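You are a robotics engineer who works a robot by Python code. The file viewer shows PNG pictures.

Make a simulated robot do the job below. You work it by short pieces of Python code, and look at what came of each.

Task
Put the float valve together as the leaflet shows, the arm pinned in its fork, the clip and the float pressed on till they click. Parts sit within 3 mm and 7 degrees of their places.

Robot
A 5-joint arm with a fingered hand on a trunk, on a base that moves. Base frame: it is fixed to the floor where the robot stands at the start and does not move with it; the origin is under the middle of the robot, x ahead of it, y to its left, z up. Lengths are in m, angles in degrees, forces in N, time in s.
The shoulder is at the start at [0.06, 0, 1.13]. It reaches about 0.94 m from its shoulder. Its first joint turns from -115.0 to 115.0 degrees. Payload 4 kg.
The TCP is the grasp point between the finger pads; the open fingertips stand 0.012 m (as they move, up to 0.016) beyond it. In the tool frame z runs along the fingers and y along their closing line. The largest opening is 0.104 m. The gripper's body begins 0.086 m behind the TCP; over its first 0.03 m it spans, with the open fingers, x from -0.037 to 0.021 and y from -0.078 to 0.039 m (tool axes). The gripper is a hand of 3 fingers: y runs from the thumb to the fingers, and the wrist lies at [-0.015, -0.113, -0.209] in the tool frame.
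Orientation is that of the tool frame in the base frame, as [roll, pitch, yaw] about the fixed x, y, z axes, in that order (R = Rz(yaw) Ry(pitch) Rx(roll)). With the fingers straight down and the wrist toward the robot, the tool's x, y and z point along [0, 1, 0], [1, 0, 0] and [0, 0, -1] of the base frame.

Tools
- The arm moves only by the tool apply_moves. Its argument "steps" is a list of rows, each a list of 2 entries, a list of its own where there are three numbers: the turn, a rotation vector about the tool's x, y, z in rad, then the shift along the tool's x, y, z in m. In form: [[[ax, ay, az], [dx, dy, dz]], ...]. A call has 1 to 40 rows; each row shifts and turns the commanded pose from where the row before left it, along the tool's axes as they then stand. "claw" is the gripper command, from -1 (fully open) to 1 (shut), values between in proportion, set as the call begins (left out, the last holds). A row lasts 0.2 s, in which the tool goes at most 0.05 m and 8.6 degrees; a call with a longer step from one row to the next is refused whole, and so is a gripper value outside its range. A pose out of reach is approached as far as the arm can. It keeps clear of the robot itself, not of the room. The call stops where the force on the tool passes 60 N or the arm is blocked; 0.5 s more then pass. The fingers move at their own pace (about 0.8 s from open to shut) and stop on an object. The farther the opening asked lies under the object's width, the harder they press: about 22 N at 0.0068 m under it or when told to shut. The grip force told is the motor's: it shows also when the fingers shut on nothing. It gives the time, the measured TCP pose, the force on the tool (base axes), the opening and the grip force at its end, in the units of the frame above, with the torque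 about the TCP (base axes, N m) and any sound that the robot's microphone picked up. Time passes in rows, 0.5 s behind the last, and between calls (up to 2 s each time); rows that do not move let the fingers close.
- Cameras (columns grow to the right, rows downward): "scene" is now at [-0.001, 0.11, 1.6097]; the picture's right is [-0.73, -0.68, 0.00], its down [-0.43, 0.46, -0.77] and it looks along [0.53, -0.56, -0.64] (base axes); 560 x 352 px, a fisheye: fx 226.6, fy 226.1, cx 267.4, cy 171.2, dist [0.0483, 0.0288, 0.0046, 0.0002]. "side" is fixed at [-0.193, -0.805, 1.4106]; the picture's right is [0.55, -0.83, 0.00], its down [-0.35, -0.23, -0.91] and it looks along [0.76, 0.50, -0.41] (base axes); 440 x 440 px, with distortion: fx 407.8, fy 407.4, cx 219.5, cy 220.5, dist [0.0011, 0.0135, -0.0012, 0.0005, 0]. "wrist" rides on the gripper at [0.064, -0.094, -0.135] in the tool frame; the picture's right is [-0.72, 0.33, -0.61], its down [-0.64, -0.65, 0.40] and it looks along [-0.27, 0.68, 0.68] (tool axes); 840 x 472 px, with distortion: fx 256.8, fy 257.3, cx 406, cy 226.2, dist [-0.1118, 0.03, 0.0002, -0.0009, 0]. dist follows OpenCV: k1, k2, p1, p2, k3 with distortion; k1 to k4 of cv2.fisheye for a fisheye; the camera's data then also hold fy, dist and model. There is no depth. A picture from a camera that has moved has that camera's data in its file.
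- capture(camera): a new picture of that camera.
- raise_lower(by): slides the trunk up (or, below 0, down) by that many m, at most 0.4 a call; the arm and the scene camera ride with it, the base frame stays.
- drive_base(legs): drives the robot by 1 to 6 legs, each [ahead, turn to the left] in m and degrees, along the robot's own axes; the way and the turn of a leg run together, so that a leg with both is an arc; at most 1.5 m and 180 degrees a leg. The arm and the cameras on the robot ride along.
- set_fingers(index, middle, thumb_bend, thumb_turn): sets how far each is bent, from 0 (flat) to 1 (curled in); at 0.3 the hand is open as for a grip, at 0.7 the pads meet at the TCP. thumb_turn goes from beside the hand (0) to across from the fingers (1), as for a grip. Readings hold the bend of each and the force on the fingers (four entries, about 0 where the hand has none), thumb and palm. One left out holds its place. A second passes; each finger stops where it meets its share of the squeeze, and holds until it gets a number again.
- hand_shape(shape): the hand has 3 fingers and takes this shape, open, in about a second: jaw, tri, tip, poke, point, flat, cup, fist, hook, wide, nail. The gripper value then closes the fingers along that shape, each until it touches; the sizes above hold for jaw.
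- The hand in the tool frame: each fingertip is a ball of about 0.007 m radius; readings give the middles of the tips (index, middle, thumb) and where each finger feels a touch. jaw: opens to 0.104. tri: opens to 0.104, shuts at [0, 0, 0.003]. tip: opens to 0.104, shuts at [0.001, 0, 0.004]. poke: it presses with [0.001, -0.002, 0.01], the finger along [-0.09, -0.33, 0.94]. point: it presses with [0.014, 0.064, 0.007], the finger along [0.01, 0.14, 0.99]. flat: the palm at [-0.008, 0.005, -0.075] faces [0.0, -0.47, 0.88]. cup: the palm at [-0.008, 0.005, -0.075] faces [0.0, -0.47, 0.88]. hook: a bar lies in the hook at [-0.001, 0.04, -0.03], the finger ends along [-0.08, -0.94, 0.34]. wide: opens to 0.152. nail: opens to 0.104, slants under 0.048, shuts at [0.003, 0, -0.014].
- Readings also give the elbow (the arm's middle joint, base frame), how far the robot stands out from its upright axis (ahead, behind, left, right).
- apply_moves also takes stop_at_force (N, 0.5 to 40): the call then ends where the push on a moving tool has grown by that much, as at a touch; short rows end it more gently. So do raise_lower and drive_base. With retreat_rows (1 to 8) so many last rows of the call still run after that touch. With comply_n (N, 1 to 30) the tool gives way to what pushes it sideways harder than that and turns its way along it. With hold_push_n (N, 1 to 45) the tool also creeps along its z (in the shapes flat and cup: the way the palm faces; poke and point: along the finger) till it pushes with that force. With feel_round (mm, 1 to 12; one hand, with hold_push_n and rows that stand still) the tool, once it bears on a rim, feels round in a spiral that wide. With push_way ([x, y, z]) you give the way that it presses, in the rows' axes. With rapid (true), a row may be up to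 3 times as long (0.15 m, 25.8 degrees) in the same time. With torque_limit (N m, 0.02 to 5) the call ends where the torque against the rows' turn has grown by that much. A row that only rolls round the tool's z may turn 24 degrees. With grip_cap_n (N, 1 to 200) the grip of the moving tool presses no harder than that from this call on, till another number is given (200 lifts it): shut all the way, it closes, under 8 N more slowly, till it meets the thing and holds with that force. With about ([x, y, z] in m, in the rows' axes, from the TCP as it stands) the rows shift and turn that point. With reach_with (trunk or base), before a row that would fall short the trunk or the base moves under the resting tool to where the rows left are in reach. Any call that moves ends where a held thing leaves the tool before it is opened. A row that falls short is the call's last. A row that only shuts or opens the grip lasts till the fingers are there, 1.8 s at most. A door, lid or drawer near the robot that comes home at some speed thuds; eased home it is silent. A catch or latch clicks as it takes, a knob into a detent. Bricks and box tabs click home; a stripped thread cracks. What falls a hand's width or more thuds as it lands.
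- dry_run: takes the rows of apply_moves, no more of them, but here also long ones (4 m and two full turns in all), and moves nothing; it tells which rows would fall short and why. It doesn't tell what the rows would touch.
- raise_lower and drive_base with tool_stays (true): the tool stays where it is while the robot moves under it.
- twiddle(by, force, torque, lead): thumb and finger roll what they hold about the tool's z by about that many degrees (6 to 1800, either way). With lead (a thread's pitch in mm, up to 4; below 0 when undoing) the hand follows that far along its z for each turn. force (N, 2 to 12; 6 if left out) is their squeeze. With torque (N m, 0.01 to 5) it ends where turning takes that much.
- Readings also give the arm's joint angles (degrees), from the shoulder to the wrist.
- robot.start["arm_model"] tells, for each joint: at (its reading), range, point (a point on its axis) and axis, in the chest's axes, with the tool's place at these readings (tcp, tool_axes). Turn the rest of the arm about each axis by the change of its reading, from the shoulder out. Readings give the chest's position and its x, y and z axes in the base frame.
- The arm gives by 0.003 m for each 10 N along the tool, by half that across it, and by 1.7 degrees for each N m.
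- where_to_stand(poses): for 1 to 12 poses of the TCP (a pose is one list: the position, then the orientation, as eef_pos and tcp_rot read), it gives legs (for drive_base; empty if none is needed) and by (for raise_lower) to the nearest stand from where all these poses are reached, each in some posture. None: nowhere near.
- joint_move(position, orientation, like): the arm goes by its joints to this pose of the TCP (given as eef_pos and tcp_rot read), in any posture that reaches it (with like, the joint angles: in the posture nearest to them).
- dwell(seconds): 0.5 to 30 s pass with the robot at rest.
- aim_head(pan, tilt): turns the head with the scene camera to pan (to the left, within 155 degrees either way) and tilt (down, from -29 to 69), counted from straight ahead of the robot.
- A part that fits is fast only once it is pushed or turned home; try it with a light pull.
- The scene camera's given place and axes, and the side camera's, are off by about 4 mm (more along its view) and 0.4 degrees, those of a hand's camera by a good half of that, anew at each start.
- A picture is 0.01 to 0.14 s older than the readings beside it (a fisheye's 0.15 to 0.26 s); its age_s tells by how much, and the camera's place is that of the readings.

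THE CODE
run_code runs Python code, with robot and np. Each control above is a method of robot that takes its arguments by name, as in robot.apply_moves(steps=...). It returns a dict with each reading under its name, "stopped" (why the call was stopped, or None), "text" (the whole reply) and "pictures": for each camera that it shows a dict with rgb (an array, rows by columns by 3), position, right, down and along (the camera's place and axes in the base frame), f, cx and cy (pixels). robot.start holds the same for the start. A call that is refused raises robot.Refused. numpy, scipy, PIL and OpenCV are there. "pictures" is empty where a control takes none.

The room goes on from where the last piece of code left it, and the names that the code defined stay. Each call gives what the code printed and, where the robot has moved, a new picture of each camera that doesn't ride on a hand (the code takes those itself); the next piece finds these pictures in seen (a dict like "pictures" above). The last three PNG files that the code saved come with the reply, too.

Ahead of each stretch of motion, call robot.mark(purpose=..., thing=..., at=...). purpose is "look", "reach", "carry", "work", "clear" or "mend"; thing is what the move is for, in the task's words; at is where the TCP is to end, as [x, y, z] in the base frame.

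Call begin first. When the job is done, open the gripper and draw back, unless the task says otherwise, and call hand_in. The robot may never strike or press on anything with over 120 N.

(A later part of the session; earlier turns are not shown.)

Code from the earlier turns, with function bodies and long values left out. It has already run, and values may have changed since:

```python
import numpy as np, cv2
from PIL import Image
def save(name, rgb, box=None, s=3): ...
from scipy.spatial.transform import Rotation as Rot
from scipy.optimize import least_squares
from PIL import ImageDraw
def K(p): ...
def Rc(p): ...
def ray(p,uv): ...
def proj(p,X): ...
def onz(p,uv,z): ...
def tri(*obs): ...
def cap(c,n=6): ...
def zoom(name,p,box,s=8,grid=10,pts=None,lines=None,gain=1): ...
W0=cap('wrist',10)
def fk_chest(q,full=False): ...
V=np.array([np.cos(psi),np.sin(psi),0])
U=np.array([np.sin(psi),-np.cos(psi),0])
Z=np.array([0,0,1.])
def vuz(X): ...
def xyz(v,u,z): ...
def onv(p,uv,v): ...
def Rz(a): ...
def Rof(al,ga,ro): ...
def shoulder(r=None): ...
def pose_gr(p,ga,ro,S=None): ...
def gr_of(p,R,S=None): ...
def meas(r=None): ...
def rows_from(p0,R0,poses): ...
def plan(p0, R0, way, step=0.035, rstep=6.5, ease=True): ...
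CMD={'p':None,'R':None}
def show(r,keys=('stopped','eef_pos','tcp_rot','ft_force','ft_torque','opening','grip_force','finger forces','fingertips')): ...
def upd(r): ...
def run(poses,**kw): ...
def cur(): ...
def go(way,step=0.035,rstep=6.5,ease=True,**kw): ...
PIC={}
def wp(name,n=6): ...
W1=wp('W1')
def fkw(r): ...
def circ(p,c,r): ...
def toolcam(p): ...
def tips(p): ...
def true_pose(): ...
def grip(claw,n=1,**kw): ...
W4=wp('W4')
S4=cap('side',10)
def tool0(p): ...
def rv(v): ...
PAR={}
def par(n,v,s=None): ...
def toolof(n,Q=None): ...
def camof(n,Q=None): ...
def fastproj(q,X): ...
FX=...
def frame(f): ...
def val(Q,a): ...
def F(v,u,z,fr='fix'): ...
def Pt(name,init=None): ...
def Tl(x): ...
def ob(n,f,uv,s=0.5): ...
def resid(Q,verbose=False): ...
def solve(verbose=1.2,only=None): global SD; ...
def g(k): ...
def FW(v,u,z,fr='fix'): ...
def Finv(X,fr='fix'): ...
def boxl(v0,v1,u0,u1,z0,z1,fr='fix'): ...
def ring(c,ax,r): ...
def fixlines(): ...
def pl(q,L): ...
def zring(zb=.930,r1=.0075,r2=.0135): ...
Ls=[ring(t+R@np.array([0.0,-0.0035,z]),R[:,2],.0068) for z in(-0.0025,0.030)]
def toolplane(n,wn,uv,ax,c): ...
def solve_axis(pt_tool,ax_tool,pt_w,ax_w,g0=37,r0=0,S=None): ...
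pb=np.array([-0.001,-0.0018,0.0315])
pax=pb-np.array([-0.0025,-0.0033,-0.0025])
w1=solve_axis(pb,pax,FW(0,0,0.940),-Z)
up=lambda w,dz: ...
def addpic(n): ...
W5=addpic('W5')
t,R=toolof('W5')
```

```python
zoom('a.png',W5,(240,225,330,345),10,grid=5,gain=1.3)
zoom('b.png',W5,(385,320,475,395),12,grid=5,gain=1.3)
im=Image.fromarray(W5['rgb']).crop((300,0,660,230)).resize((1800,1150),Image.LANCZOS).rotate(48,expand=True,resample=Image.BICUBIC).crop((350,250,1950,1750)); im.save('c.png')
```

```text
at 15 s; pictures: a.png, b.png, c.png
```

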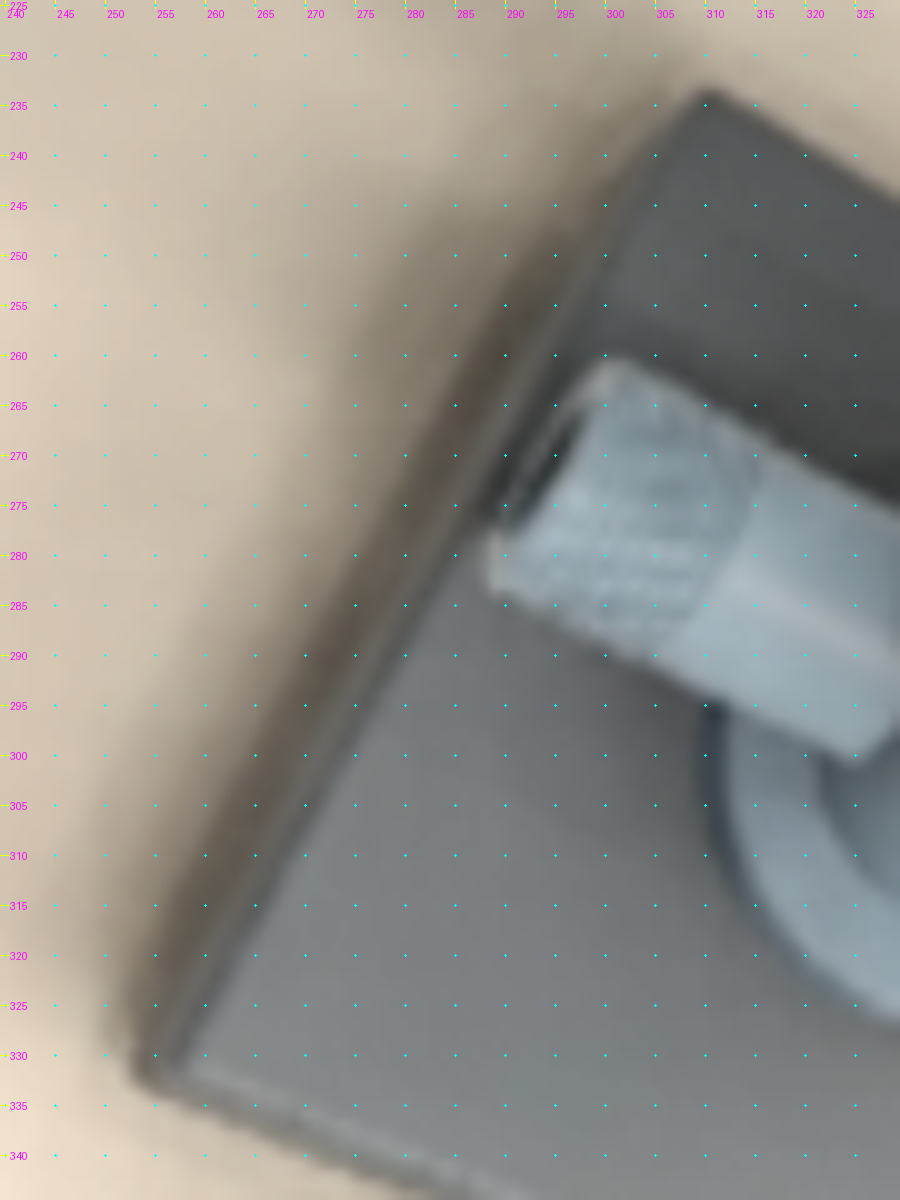

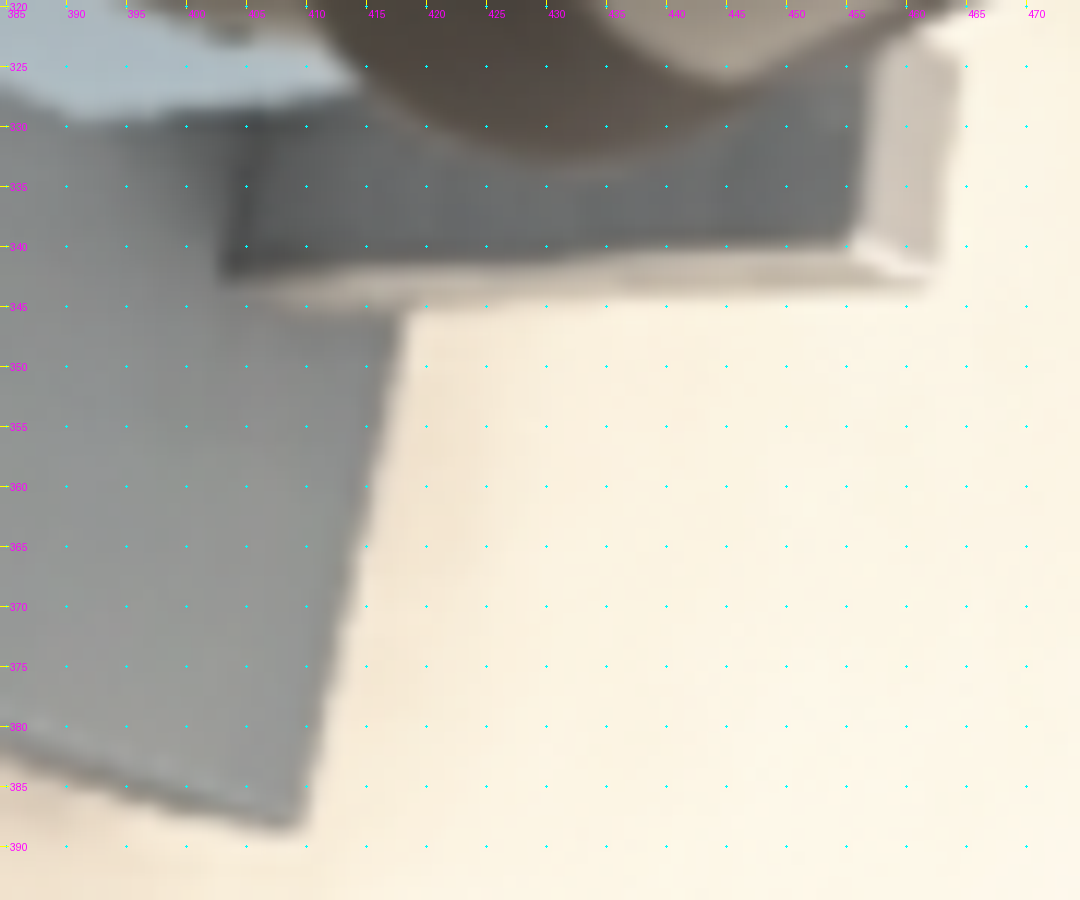

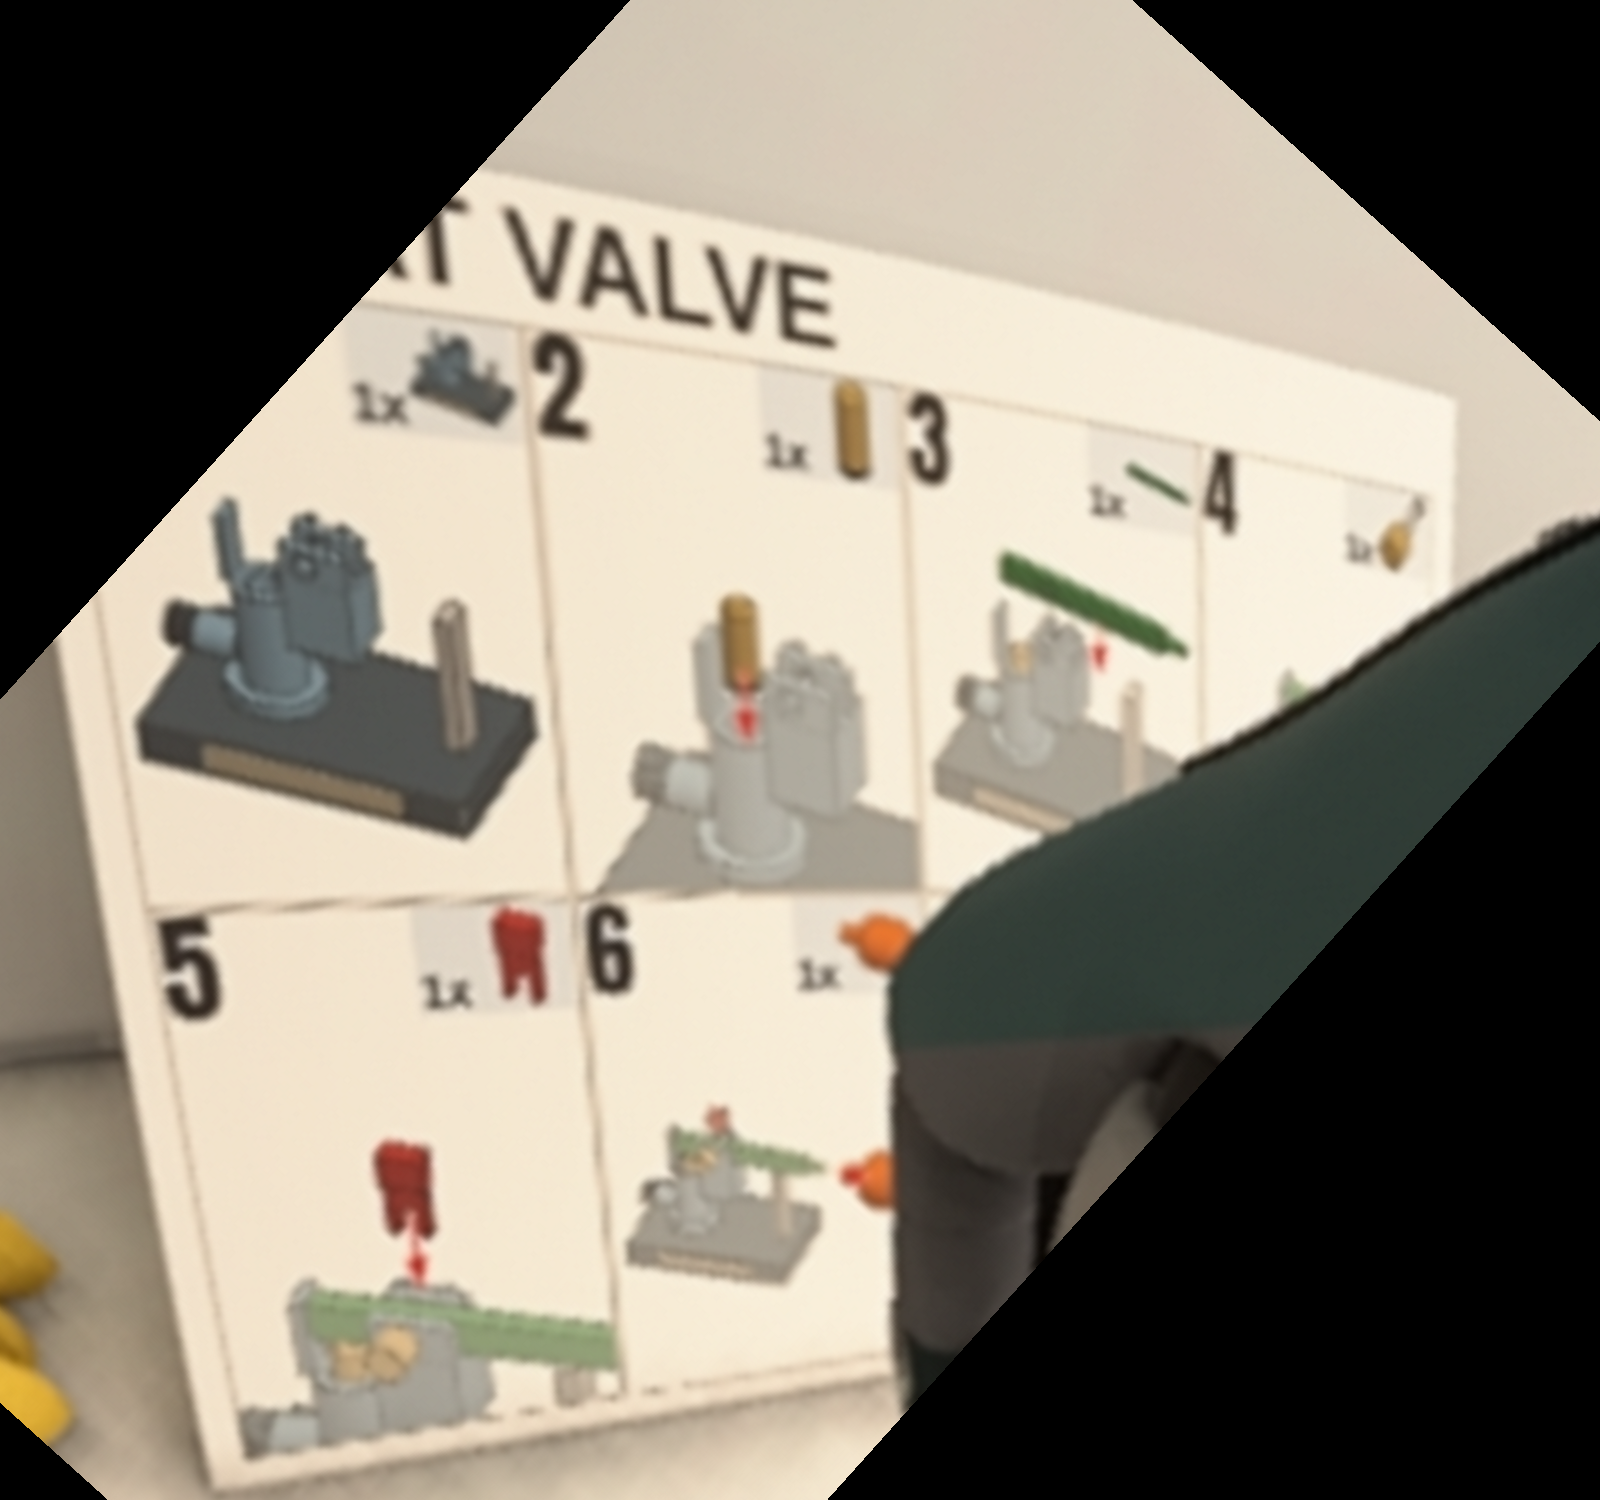

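```python
for a,uv in [(('-bw','u0','zb'),(256.5,332.3)),(('bw','u0','zb'),(310.3,233)),(('-bw','u1','zb'),(409.8,389)),(('-pw','p0','zb'),(403,342.7)),(('-pw','p0','zp'),(456,340.2)),(('-pw','p1','zp'),(462.5,343.2)),(('pw','p1','zp'),(464.8,324.3)),
 (('sw','s0','zs'),(374.2,260.8)),(('sw','s1','zs'),(379,263.7)),(('-sw','s0','zs'),(367.8,281)),(('-sw','s1','zs'),(373,283.7)),(('c2','cu0','zc'),(409.7,277.3)),(('c1','cu0','zc'),(408.3,285))]: ob('W5',F(*a),uv)
ob('W5',Pt('tc3'),(196,282),.8);ob('W5',Pt('tape'),(245.7,122),.8)
par('zr',[.93],[.01])
ob('W5',F('-sw','s0','zr'),(343.5,289.2),.7);ob('W4',F('-sw','s0','zr'),(415,373.7),.7);ob('W1',F('-sw','s0','zr'),(565.3,432.5),1)
solve()
def rep(*ks):
    print('; '.join(f'{k} {np.round(PAR[k]*1000,1)}±{np.round(SD[k]*1000,1)}' for k in ks))
rep('mount','eW5','fix',*FX,'zr')
for n,uvs in [('W5',[(356.3,291),(359,297.5),(364,301.7),(369,302.3),(349.3,296),(352,303),(358,309.5)]),('W4',[(422,376.3),(424.5,380.5),(428,382.8),(431,382.7),(416.5,378),(419,385),(423,389)])]:
    for uv in uvs:
        x=Finv(onz(camof(n),uv,g('zr')))*1000;print(n,x[:2],np.hypot(*x[:2]))
t,R=toolof('W5');print('plunger end',Finv(t+R@pb)*1000, Finv(onz(camof('W5'),(372.8,290.3),(t+R@pb)[2]))*1000)
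zoom('c.png',W5,(330,250,420,330),12,grid=0,gain=1.3,lines=pl(camof('W5'),fixlines()+zring(g('zr'),.008,.015)+[ring(t+R@pb,Z,.0068)]))
```

```text
W4 tape [0.7 1.4]
W1 fix(c2,cu0,zc) [-0.2 -1.3]
W1 fix(-c2,hu,hz) [1.3 1.5]
cost 39.43398474492559 174
mount [ 0.1 -0.6 -0.9  0.5  0.9  0.7]±[0.6 1.1 1.2 2.  1.8 1.8]; eW5 [ 0.2 -0.4  0.4  0.7 -0.7 -0.6]±[0.3 0.4 0.4 1.6 1.6 1.5]; fix [ 524.4 -393.7 -489.7]±[0.7 1.3 2.7]; bw [49.2]±[0.3]; u0 [-49.4]±[0.5]; u1 [113.5]±[0.8]; zb [872.5]±[1.6]; zt [852.1]±[1.8]; sw [7.6]±[0.1]; s0 [-17.5]±[0.3]; s1 [-13.]±[0.]; zs [966.7]±[1.5]; c1 [5.5]±[0.2]; c2 [11.7]±[0.2]; cu0 [14.5]±[0.4]; cu1 [48.]±[0.6]; zc [965.9]±[1.5]; pw [8.6]±[0.2]; p0 [90.8]±[0.7]; p1 [99.6]±[0.8]; zp [948.1]±[1.5]; hu [26.7]±[0.8]; hz [958.5]±[1.6]; zr [933.8]±[1.7]
W5 [-4.1849 -7.9583] 8.991583792197567
W5 [-7.7255 -4.0506] 8.72301747449214
W5 [-8.8667  1.045 ] 8.928069991439745
W5 [-7.4971  5.2536] 9.154644790562049
W5 [-10.0965 -11.8502] 15.568081540075859
W5 [-13.879   -7.8943] 15.967080474977099
W5 [-16.2506  -1.5661] 16.325930052212346
W4 [-6.3552 -7.8779] 10.121758744055644
W4 [-8.8045 -3.5018] 9.475285447539195
W4 [-9.1641  1.5944] 9.301814098304972
W4 [-7.6701  5.4173] 9.390307232936454
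W4 [-10.351  -14.0341] 17.438462700236467
W4 [-15.1014  -8.8946] 17.526161479264065
W4 [-16.6962  -2.8301] 16.934345876569736
plunger end [  0.3653   1.8448 939.4927] [  0.1714   2.2126 939.4927]
at 15 s; pictures: c.png
```

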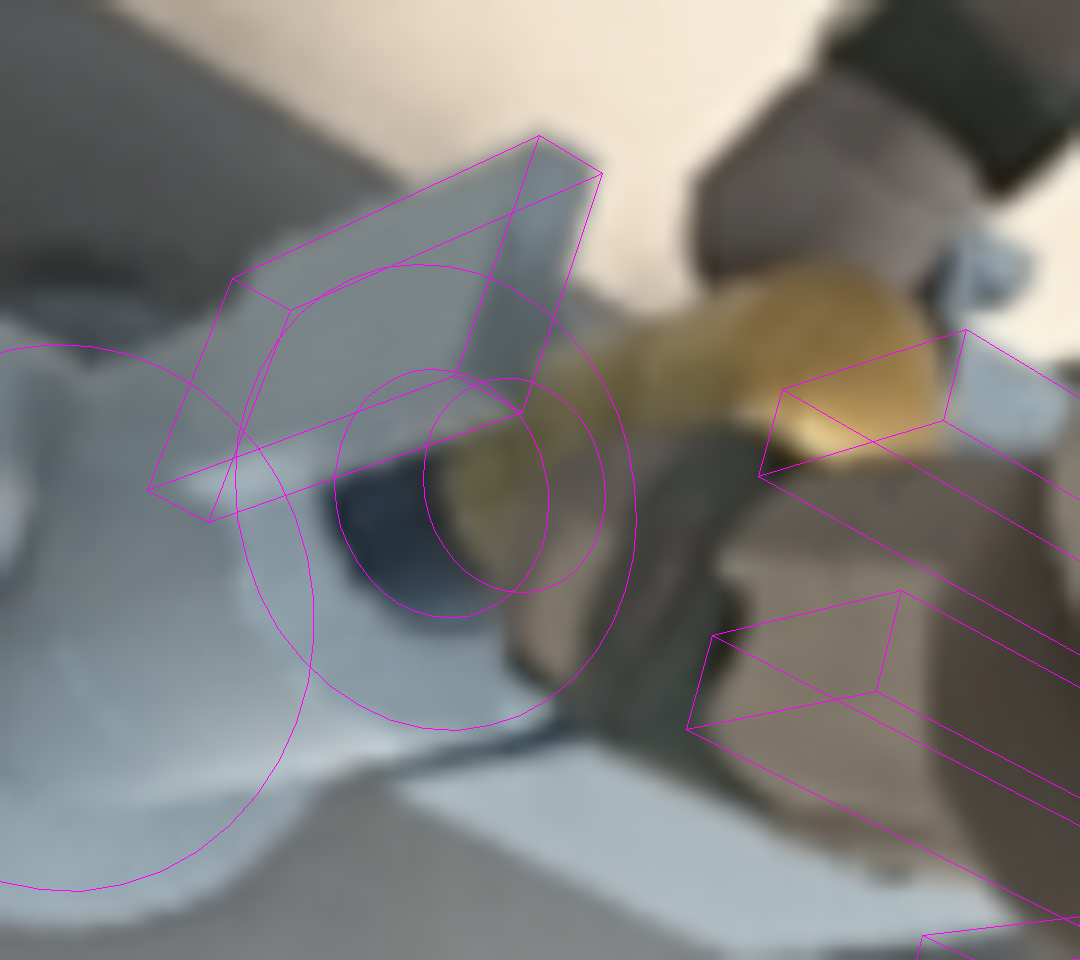

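```python
w=(w1[0]-U*0.0014+V*0.0002,w1[1],w1[2])
r=go([up(w,-0.003),up(w,-0.025)],step=0.004,ease=False,stop_at_force=3)
W6=addpic('W6')
zoom('b.png',W6,(330,230,450,350),8,gain=1.3)
t,R=toolof('W6');print('plunger end',Finv(t+R@pb)*1000)
```

```text
err mm [-0.7556  1.0219  0.4844] deg [ 0.0208 -0.1753 -0.2013]
stopped: None | eef_pos: [0.5284, -0.3935, 0.9468] | tcp_rot: [-177.6, 2.4, 52.2] | ft_force: [-0.2, -0.4, -0.7] | ft_torque: [0.01, -0.02, 0.03] | opening: 0.0116 | grip_force: 9.9 | finger forces: [8.1, 0.0, 0.1, 0.0, 7.5, 0.0] | fingertips: [[0.0013, 0.0086, 0.0041], [-0.0095, -0.002, -0.0584], [-0.0001, -0.0161, 0.0013]]
tool [ 0.529  -0.3941  0.947 ] cmd [ 0.5292 -0.3945  0.9463] diff [-0.1964  0.4467  0.7134]
plunger end [  0.692   -0.0821 915.7054]
at 16 s; pictures: scene, side, b.png
```

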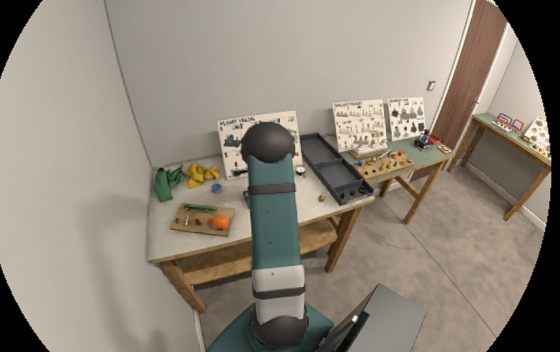

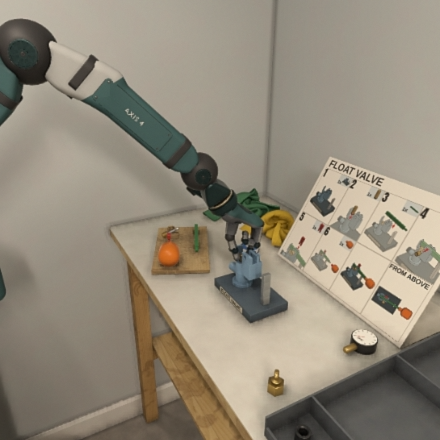

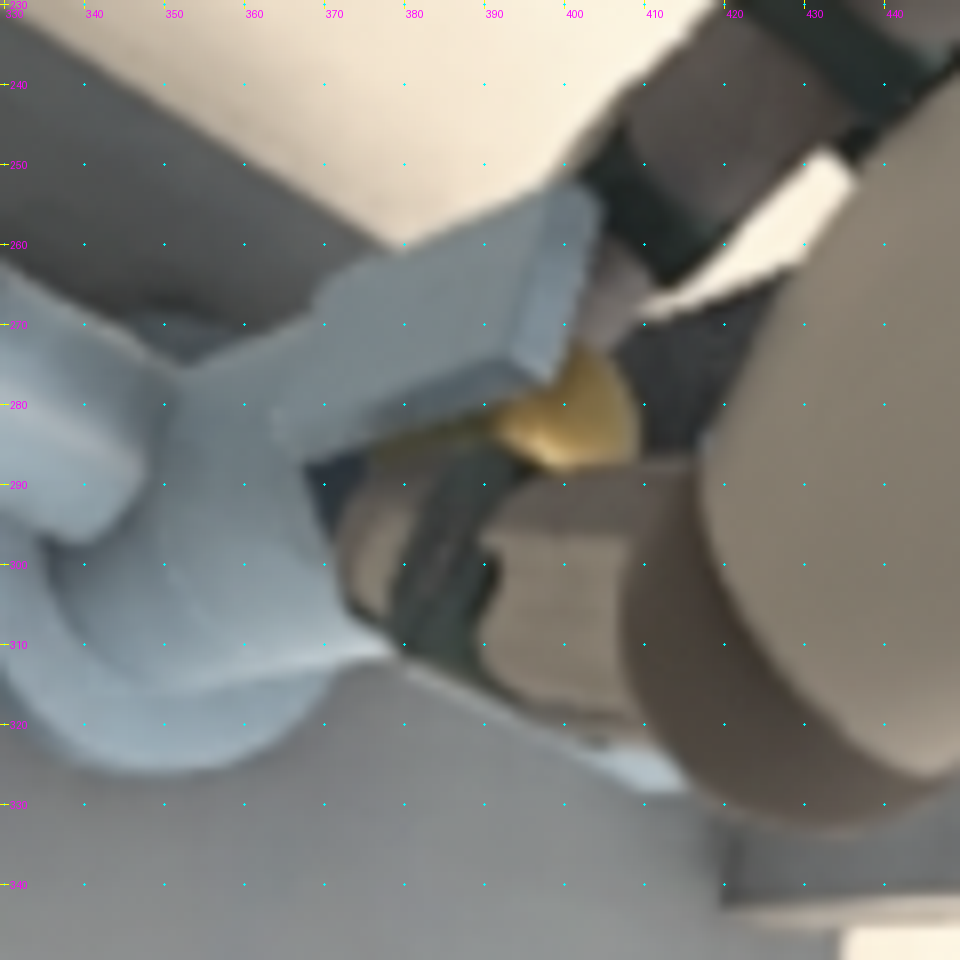

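```python
zoom('a.png',W4,(125,140,245,330),7,gain=1.2)
zoom('b.png',W5,(0,125,100,235),10,gain=1.2)
zoom('c.png',W0,(598,85,638,205),12,grid=5,gain=1.5)
```

```text
at 16 s; pictures: a.png, b.png, c.png
```

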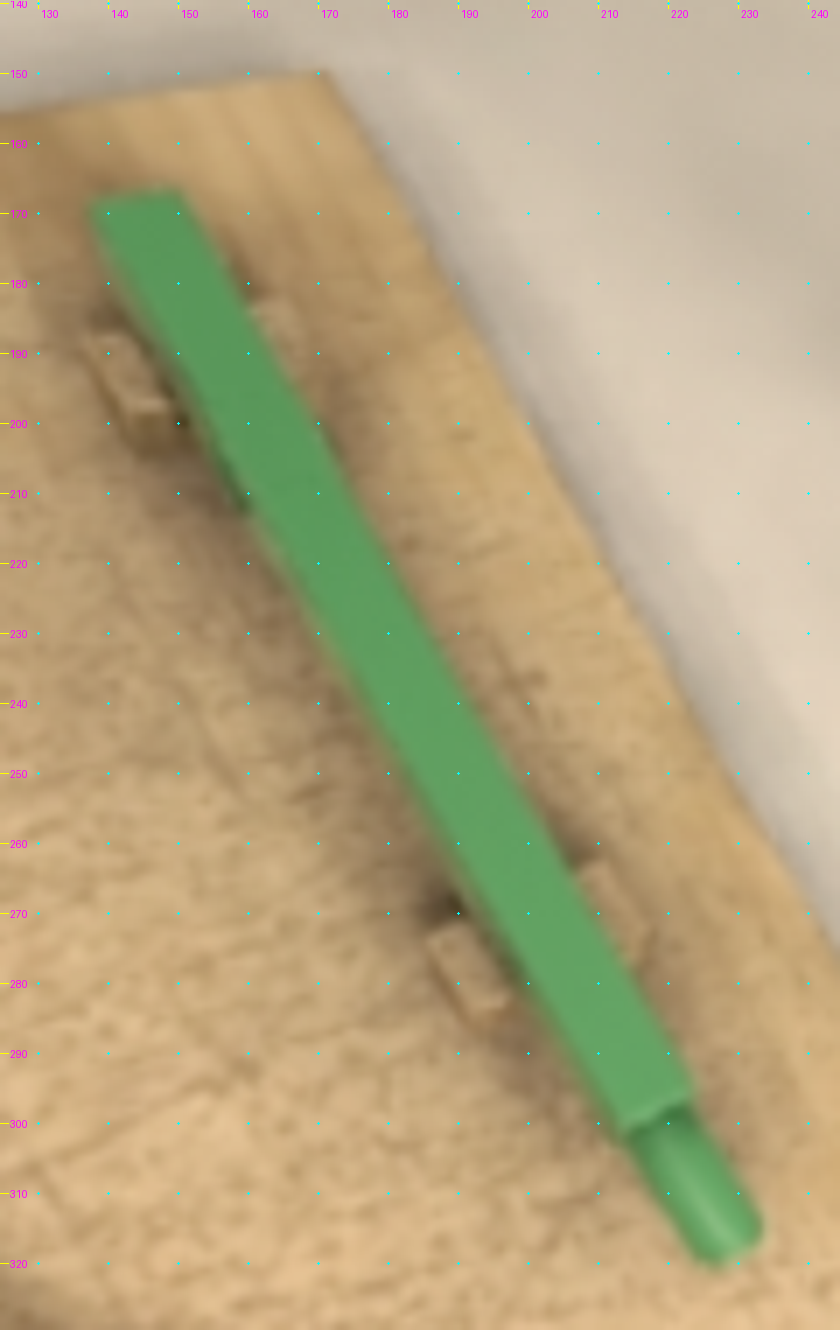

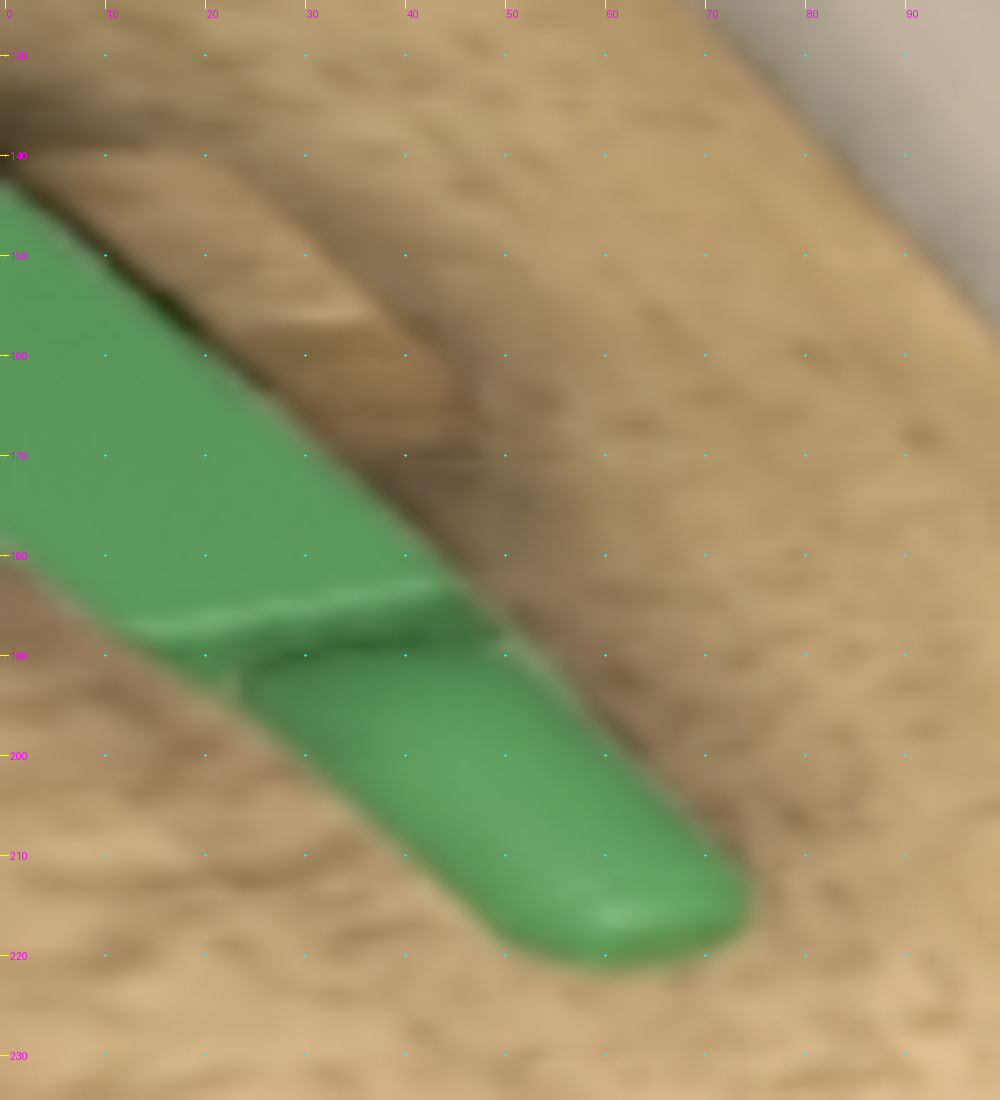

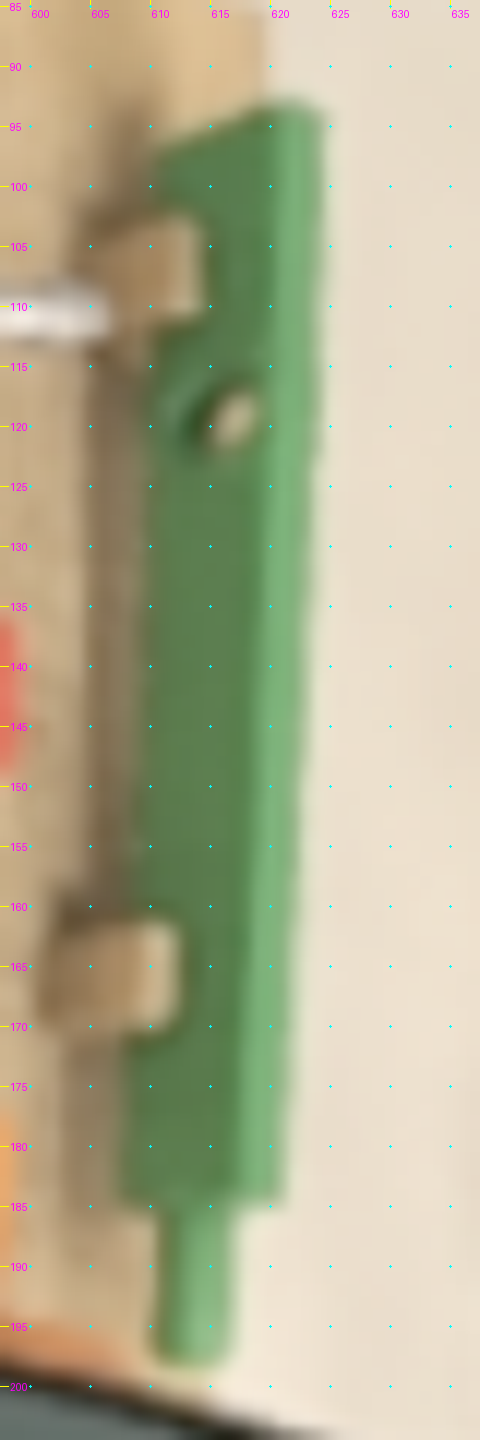

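```python
par('bar',[0.7106,-0.1217,np.radians(-53.2)],[.02,.02,.1])
for k,v in dict(at=.0045,az0=.865,az1=.885,aL=.137,aS=.157,ahu=.039,ahz=.875,asz=.875).items(): par(k,[v],[.01])
B=lambda *a:F(*a,fr='bar')
for n,a,uv,s in [('W0',('-at',0,'az1'),(620.3,92.5),.6),('W0',('at',0,'az1'),(624.8,94.2),.6),('W0',('-at',0,'az0'),(610,97),.8),('W0',('-at','aL','az1'),(617.3,184.8),.5),('W0',('at','aL','az1'),(621.2,185.2),.5),('W0',('-at','aL','az0'),(607.2,185),.5),
 ('W0',('-at','ahu','ahz'),(615.5,119),.6),('W0',(0,'aS','asz'),(613.3,198.3),.6),
 ('W2',('-at','aL','az1'),(472.6,438),.5),('W2',('at','aL','az1'),(478.5,433),.5),('W2',('-at','aL','az0'),(459.6,435.5),.5),('W2',(0,'aS','asz'),(475.3,457.5),1),
 ('W4',('-at',0,'az1'),(137,168.3),.6),('W4',('at',0,'az1'),(150.3,166.2),.6),('W4',('-at','aL','az1'),(214.3,300.8),.6),('W4',('at','aL','az1'),(224,295.8),.6),('W4',(0,'aS','asz'),(229.8,317.5),1),
 ('W5',('-at','aL','az1'),(13,188.3),1.5),('W5',('at','aL','az1'),(45.5,182.3),1.5),('S0',(0,0,'az1'),(195.8,223.5),.6)]: ob(n,B(*a),uv,s)
par('clip',[0.5905,-0.1154,np.radians(-53.2)],[.02,.02,.1])
for k,v in dict(kt=.004,kw=.009,kz=.899,kz0=.887).items(): par(k,[v],[.01])
Kf=lambda *a:F(*a,fr='clip')
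for n,a,uv,s in [('W2',('-kt','-kw','kz'),(399.7,417.3),.6),('W2',('kt','-kw','kz'),(409,411.3),.6),('W2',('-kt','kw','kz'),(406,443.7),.6),('W2',('kt','kw','kz'),(415.3,436),.6),('W2',('-kt','kw','kz0'),(394.5,439.5),.8),
 ('W0',('-kt','-kw','kz'),(594.3,134.8),.7),('W0',('kt','-kw','kz'),(598.8,136.5),.7),('W0',('-kt','kw','kz'),(594,149),.7),('W0',('kt','kw','kz'),(598.6,149.5),.7)]: ob(n,Kf(*a),uv,s)
for a,uv in [(('-sw','s0','zs'),(393,274.3)),(('-sw','s1','zs'),(398.5,277.7)),(('sw','s0','zs'),(399.7,251.6)),(('sw','s1','zs'),(405.2,255)),(('-pw','p0','zb'),(419.3,342.7))]: ob('W6',F(*a),uv,.6)
solve()
rep('mount','bar','at','az0','az1','aL','aS','ahu','ahz','asz','clip','kt','kw','kz','kz0');print(np.degrees(PAR['bar'][2]),np.degrees(PAR['clip'][2]))
rep('fix',*FX,'zr')
zoom('a.png',W4,(0,205,110,345),8,gain=1.3,lines=pl(camof('W4'),boxl(-g('kt'),g('kt'),-g('kw'),g('kw'),g('kz0'),g('kz'),'clip')))
```

```text
W4 tape [0.5 1.3]
W1 fix(c2,cu0,zc) [-0.2 -1.3]
W1 fix(-c2,hu,hz) [1.3 1.4]
cost 50.01307273673986 242
mount [ 0.4 -0.6 -0.7  0.1 -0.8  1. ]±[0.6 1.  1.1 1.8 1.7 1.6]; bar [ 710.3 -121.  -924.5]±[1.2 1.1 3.4]; at [4.5]±[0.2]; az0 [869.7]±[1.5]; az1 [885.]±[1.4]; aL [138.1]±[0.6]; aS [157.4]±[0.8]; ahu [38.3]±[1.1]; ahz [878.5]±[1.7]; asz [877.4]±[1.6]; clip [ 590.5 -115.7 -906.8]±[ 0.9  1.1 22.5]; kt [4.4]±[0.2]; kw [8.5]±[0.2]; kz [898.1]±[1.6]; kz0 [884.7]±[2.]
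-52.971335665679085 -51.95700565033842
fix [ 524.6 -393.8 -489.3]±[0.7 1.2 2.4]; bw [49.1]±[0.3]; u0 [-49.2]±[0.5]; u1 [113.8]±[0.8]; zb [873.1]±[1.5]; zt [852.5]±[1.7]; sw [7.7]±[0.1]; s0 [-17.4]±[0.3]; s1 [-13.]±[0.]; zs [967.3]±[1.4]; c1 [5.5]±[0.2]; c2 [11.7]±[0.2]; cu0 [14.5]±[0.4]; cu1 [48.1]±[0.6]; zc [966.4]±[1.4]; pw [8.6]±[0.2]; p0 [91.]±[0.7]; p1 [99.8]±[0.7]; zp [948.6]±[1.4]; hu [26.8]±[0.8]; hz [959.1]±[1.5]; zr [934.4]±[1.6]
at 16 s; pictures: a.png
```

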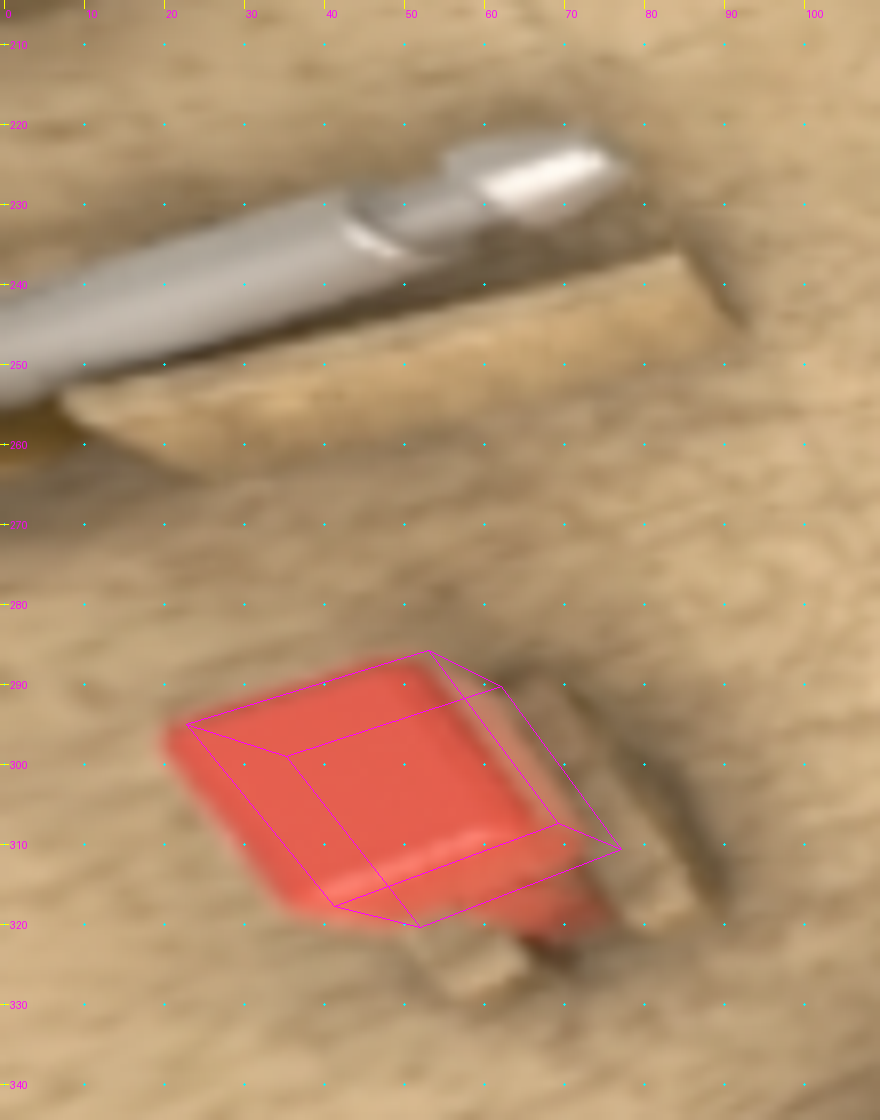

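```python
zoom('a.png',W0,(0,150,400,420),3.2,grid=20,gain=1.6)
def topview(p,z,x0=-0.9,x1=0.9,y0=-1.4,y1=0.7,res=0.002):
    xs=np.arange(x1,x0,-res);ys=np.arange(y1,y0,-res);Xg,Yg=np.meshgrid(xs,ys,indexing='ij')
    Pw=np.c_[Xg.ravel(),Yg.ravel(),np.full(Xg.size,z)]
    c=(Pw-p['position'])@Rc(p);uv=proj(p,Pw);uv[(c[:,2]<0.05)|(np.hypot(c[:,0],c[:,1])>c[:,2]*(5 if p['model']=='fisheye' else 2.2))]=-10
    im=cv2.remap(p['rgb'],uv[:,0].reshape(Xg.shape).astype(np.float32),uv[:,1].reshape(Xg.shape).astype(np.float32),cv2.INTER_CUBIC)
    im=Image.fromarray((255*(im/255.)**.7).astype(np.uint8));d=ImageDraw.Draw(im);f=lambda X:((y1-X[1])/res,(x1-X[0])/res)
    for c0 in (xyz(0,0,0),xyz(0.08,0.62,0)):
        d.line([f(q) for q in ring(c0,Z,0.326)],fill=(255,0,255))
    d.line([f(xyz(0.457,-.41,0)),f(xyz(0.457,1.2,0))],fill=(0,255,255));d.line([f(xyz(0.457,-.41,0)),f(xyz(-1,-.41,0))],fill=(0,255,255))
    return im
topview(W0,0).save('b.png');topview(seen['scene'],0).save('c.png')
```

```text
at 16 s; pictures: a.png, b.png, c.png
```

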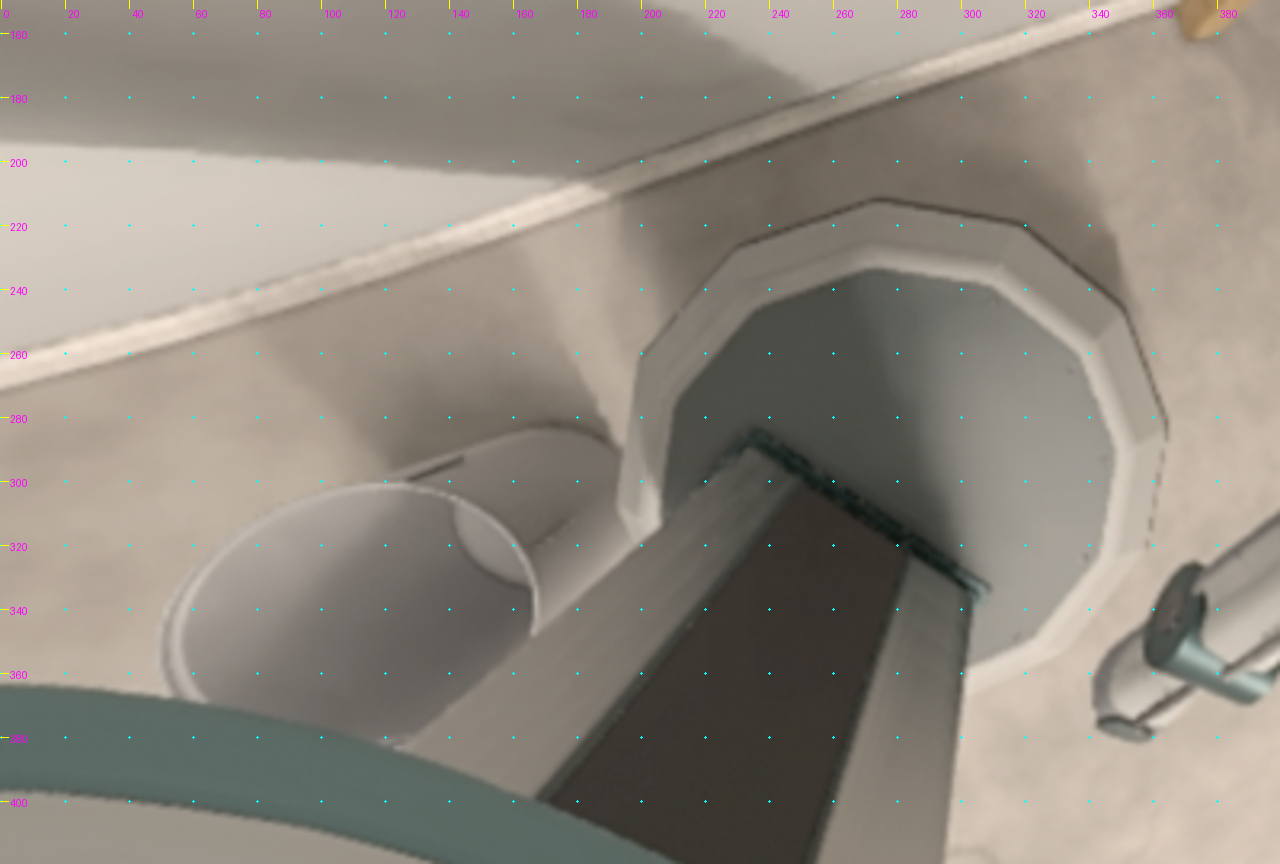

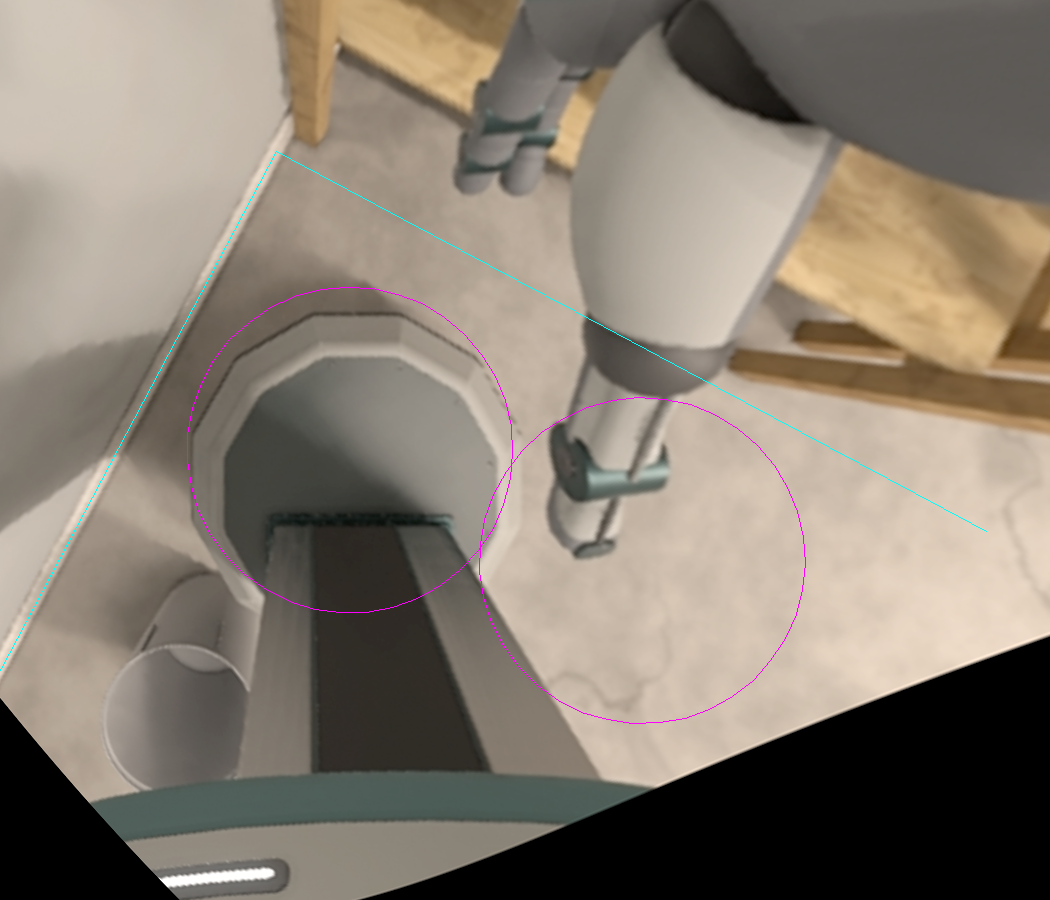

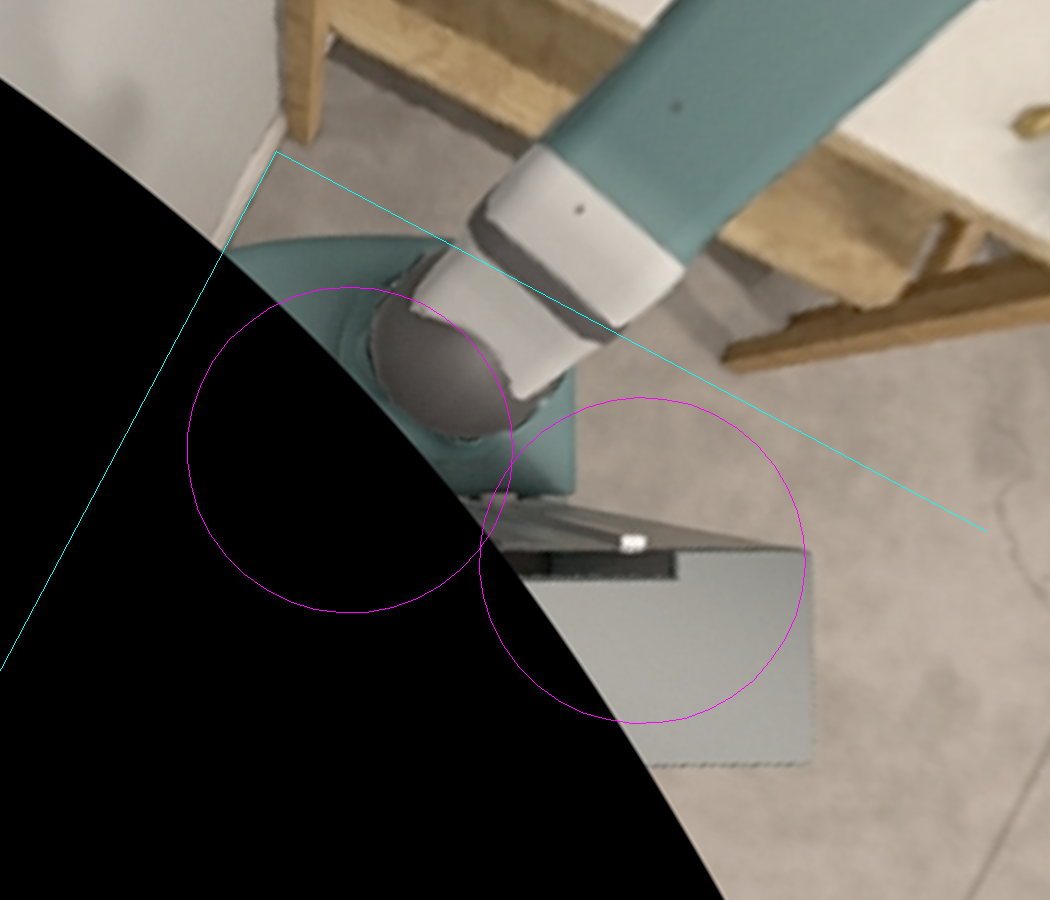

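```python
robot.mark(purpose='clear',thing='plunger',at=[0.529,-0.394,0.99])
r=grip(0.5)
c=CMD['p'];w0_=(c,w1[1],w1[2])
robot.mark(purpose='reach',thing='arm',at=[0.645,-0.170,0.881])
r=go([up(w0_,0.02),up(w0_,0.042),([0.56,-0.335,1.0],36,0),([0.615,-0.235,0.985],37,0)],step=0.025)
W7=addpic('W7');S7=cap('side',10);PIC['S7']=S7
save('a.png',W7['rgb'],None,1.6)
zoom('b.png',S7,(220,230,280,300),14,gain=1.3)
c=fastproj(camof('W7'),FW(0,0.02,.95)[None])[0];print(c)
zoom('c.png',W7,(c[0]-60,c[1]-45,c[0]+60,min(472,c[1]+45)),9,gain=1.3)
```

```text
stopped: None | eef_pos: [0.5284, -0.3935, 0.9469] | tcp_rot: [-177.6, 2.4, 52.2] | ft_force: [0.8, 0.0, 0.3] | ft_torque: [0.0, 0.02, -0.04] | opening: 0.0293 | grip_force: 0.1 | finger forces: [0.0, 0.0, 0.1, 0.0, 0.0, 0.1] | fingertips: [[-0.0001, 0.021, 0.004], [-0.0084, -0.0023, -0.0503], [0.0001, -0.0214, 0.0029]]
err mm [-0.7  0.3  0.8] deg [ 0.0012  0.0026 -0.0698]
stopped: None | eef_pos: [0.6143, -0.2347, 0.9858] | tcp_rot: [180.0, 0.0, 65.5] | ft_force: [-0.9, -0.2, 0.1] | ft_torque: [0.0, 0.0, 0.01] | opening: 0.0287 | grip_force: 0.0 | finger forces: [0.0, 0.0, 0.0, 0.0, 0.1, 0.1] | fingertips: [[-0.0001, 0.021, 0.004], [-0.008, -0.004, -0.047], [0.0001, -0.0214, 0.0029]]
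tool [ 0.6146 -0.2345  0.9856] cmd [ 0.615 -0.235  0.985] diff [-0.3698  0.5486  0.6234]
[516.1426 413.6496]
at 20 s; pictures: scene, side, a.png, b.png, c.png
```

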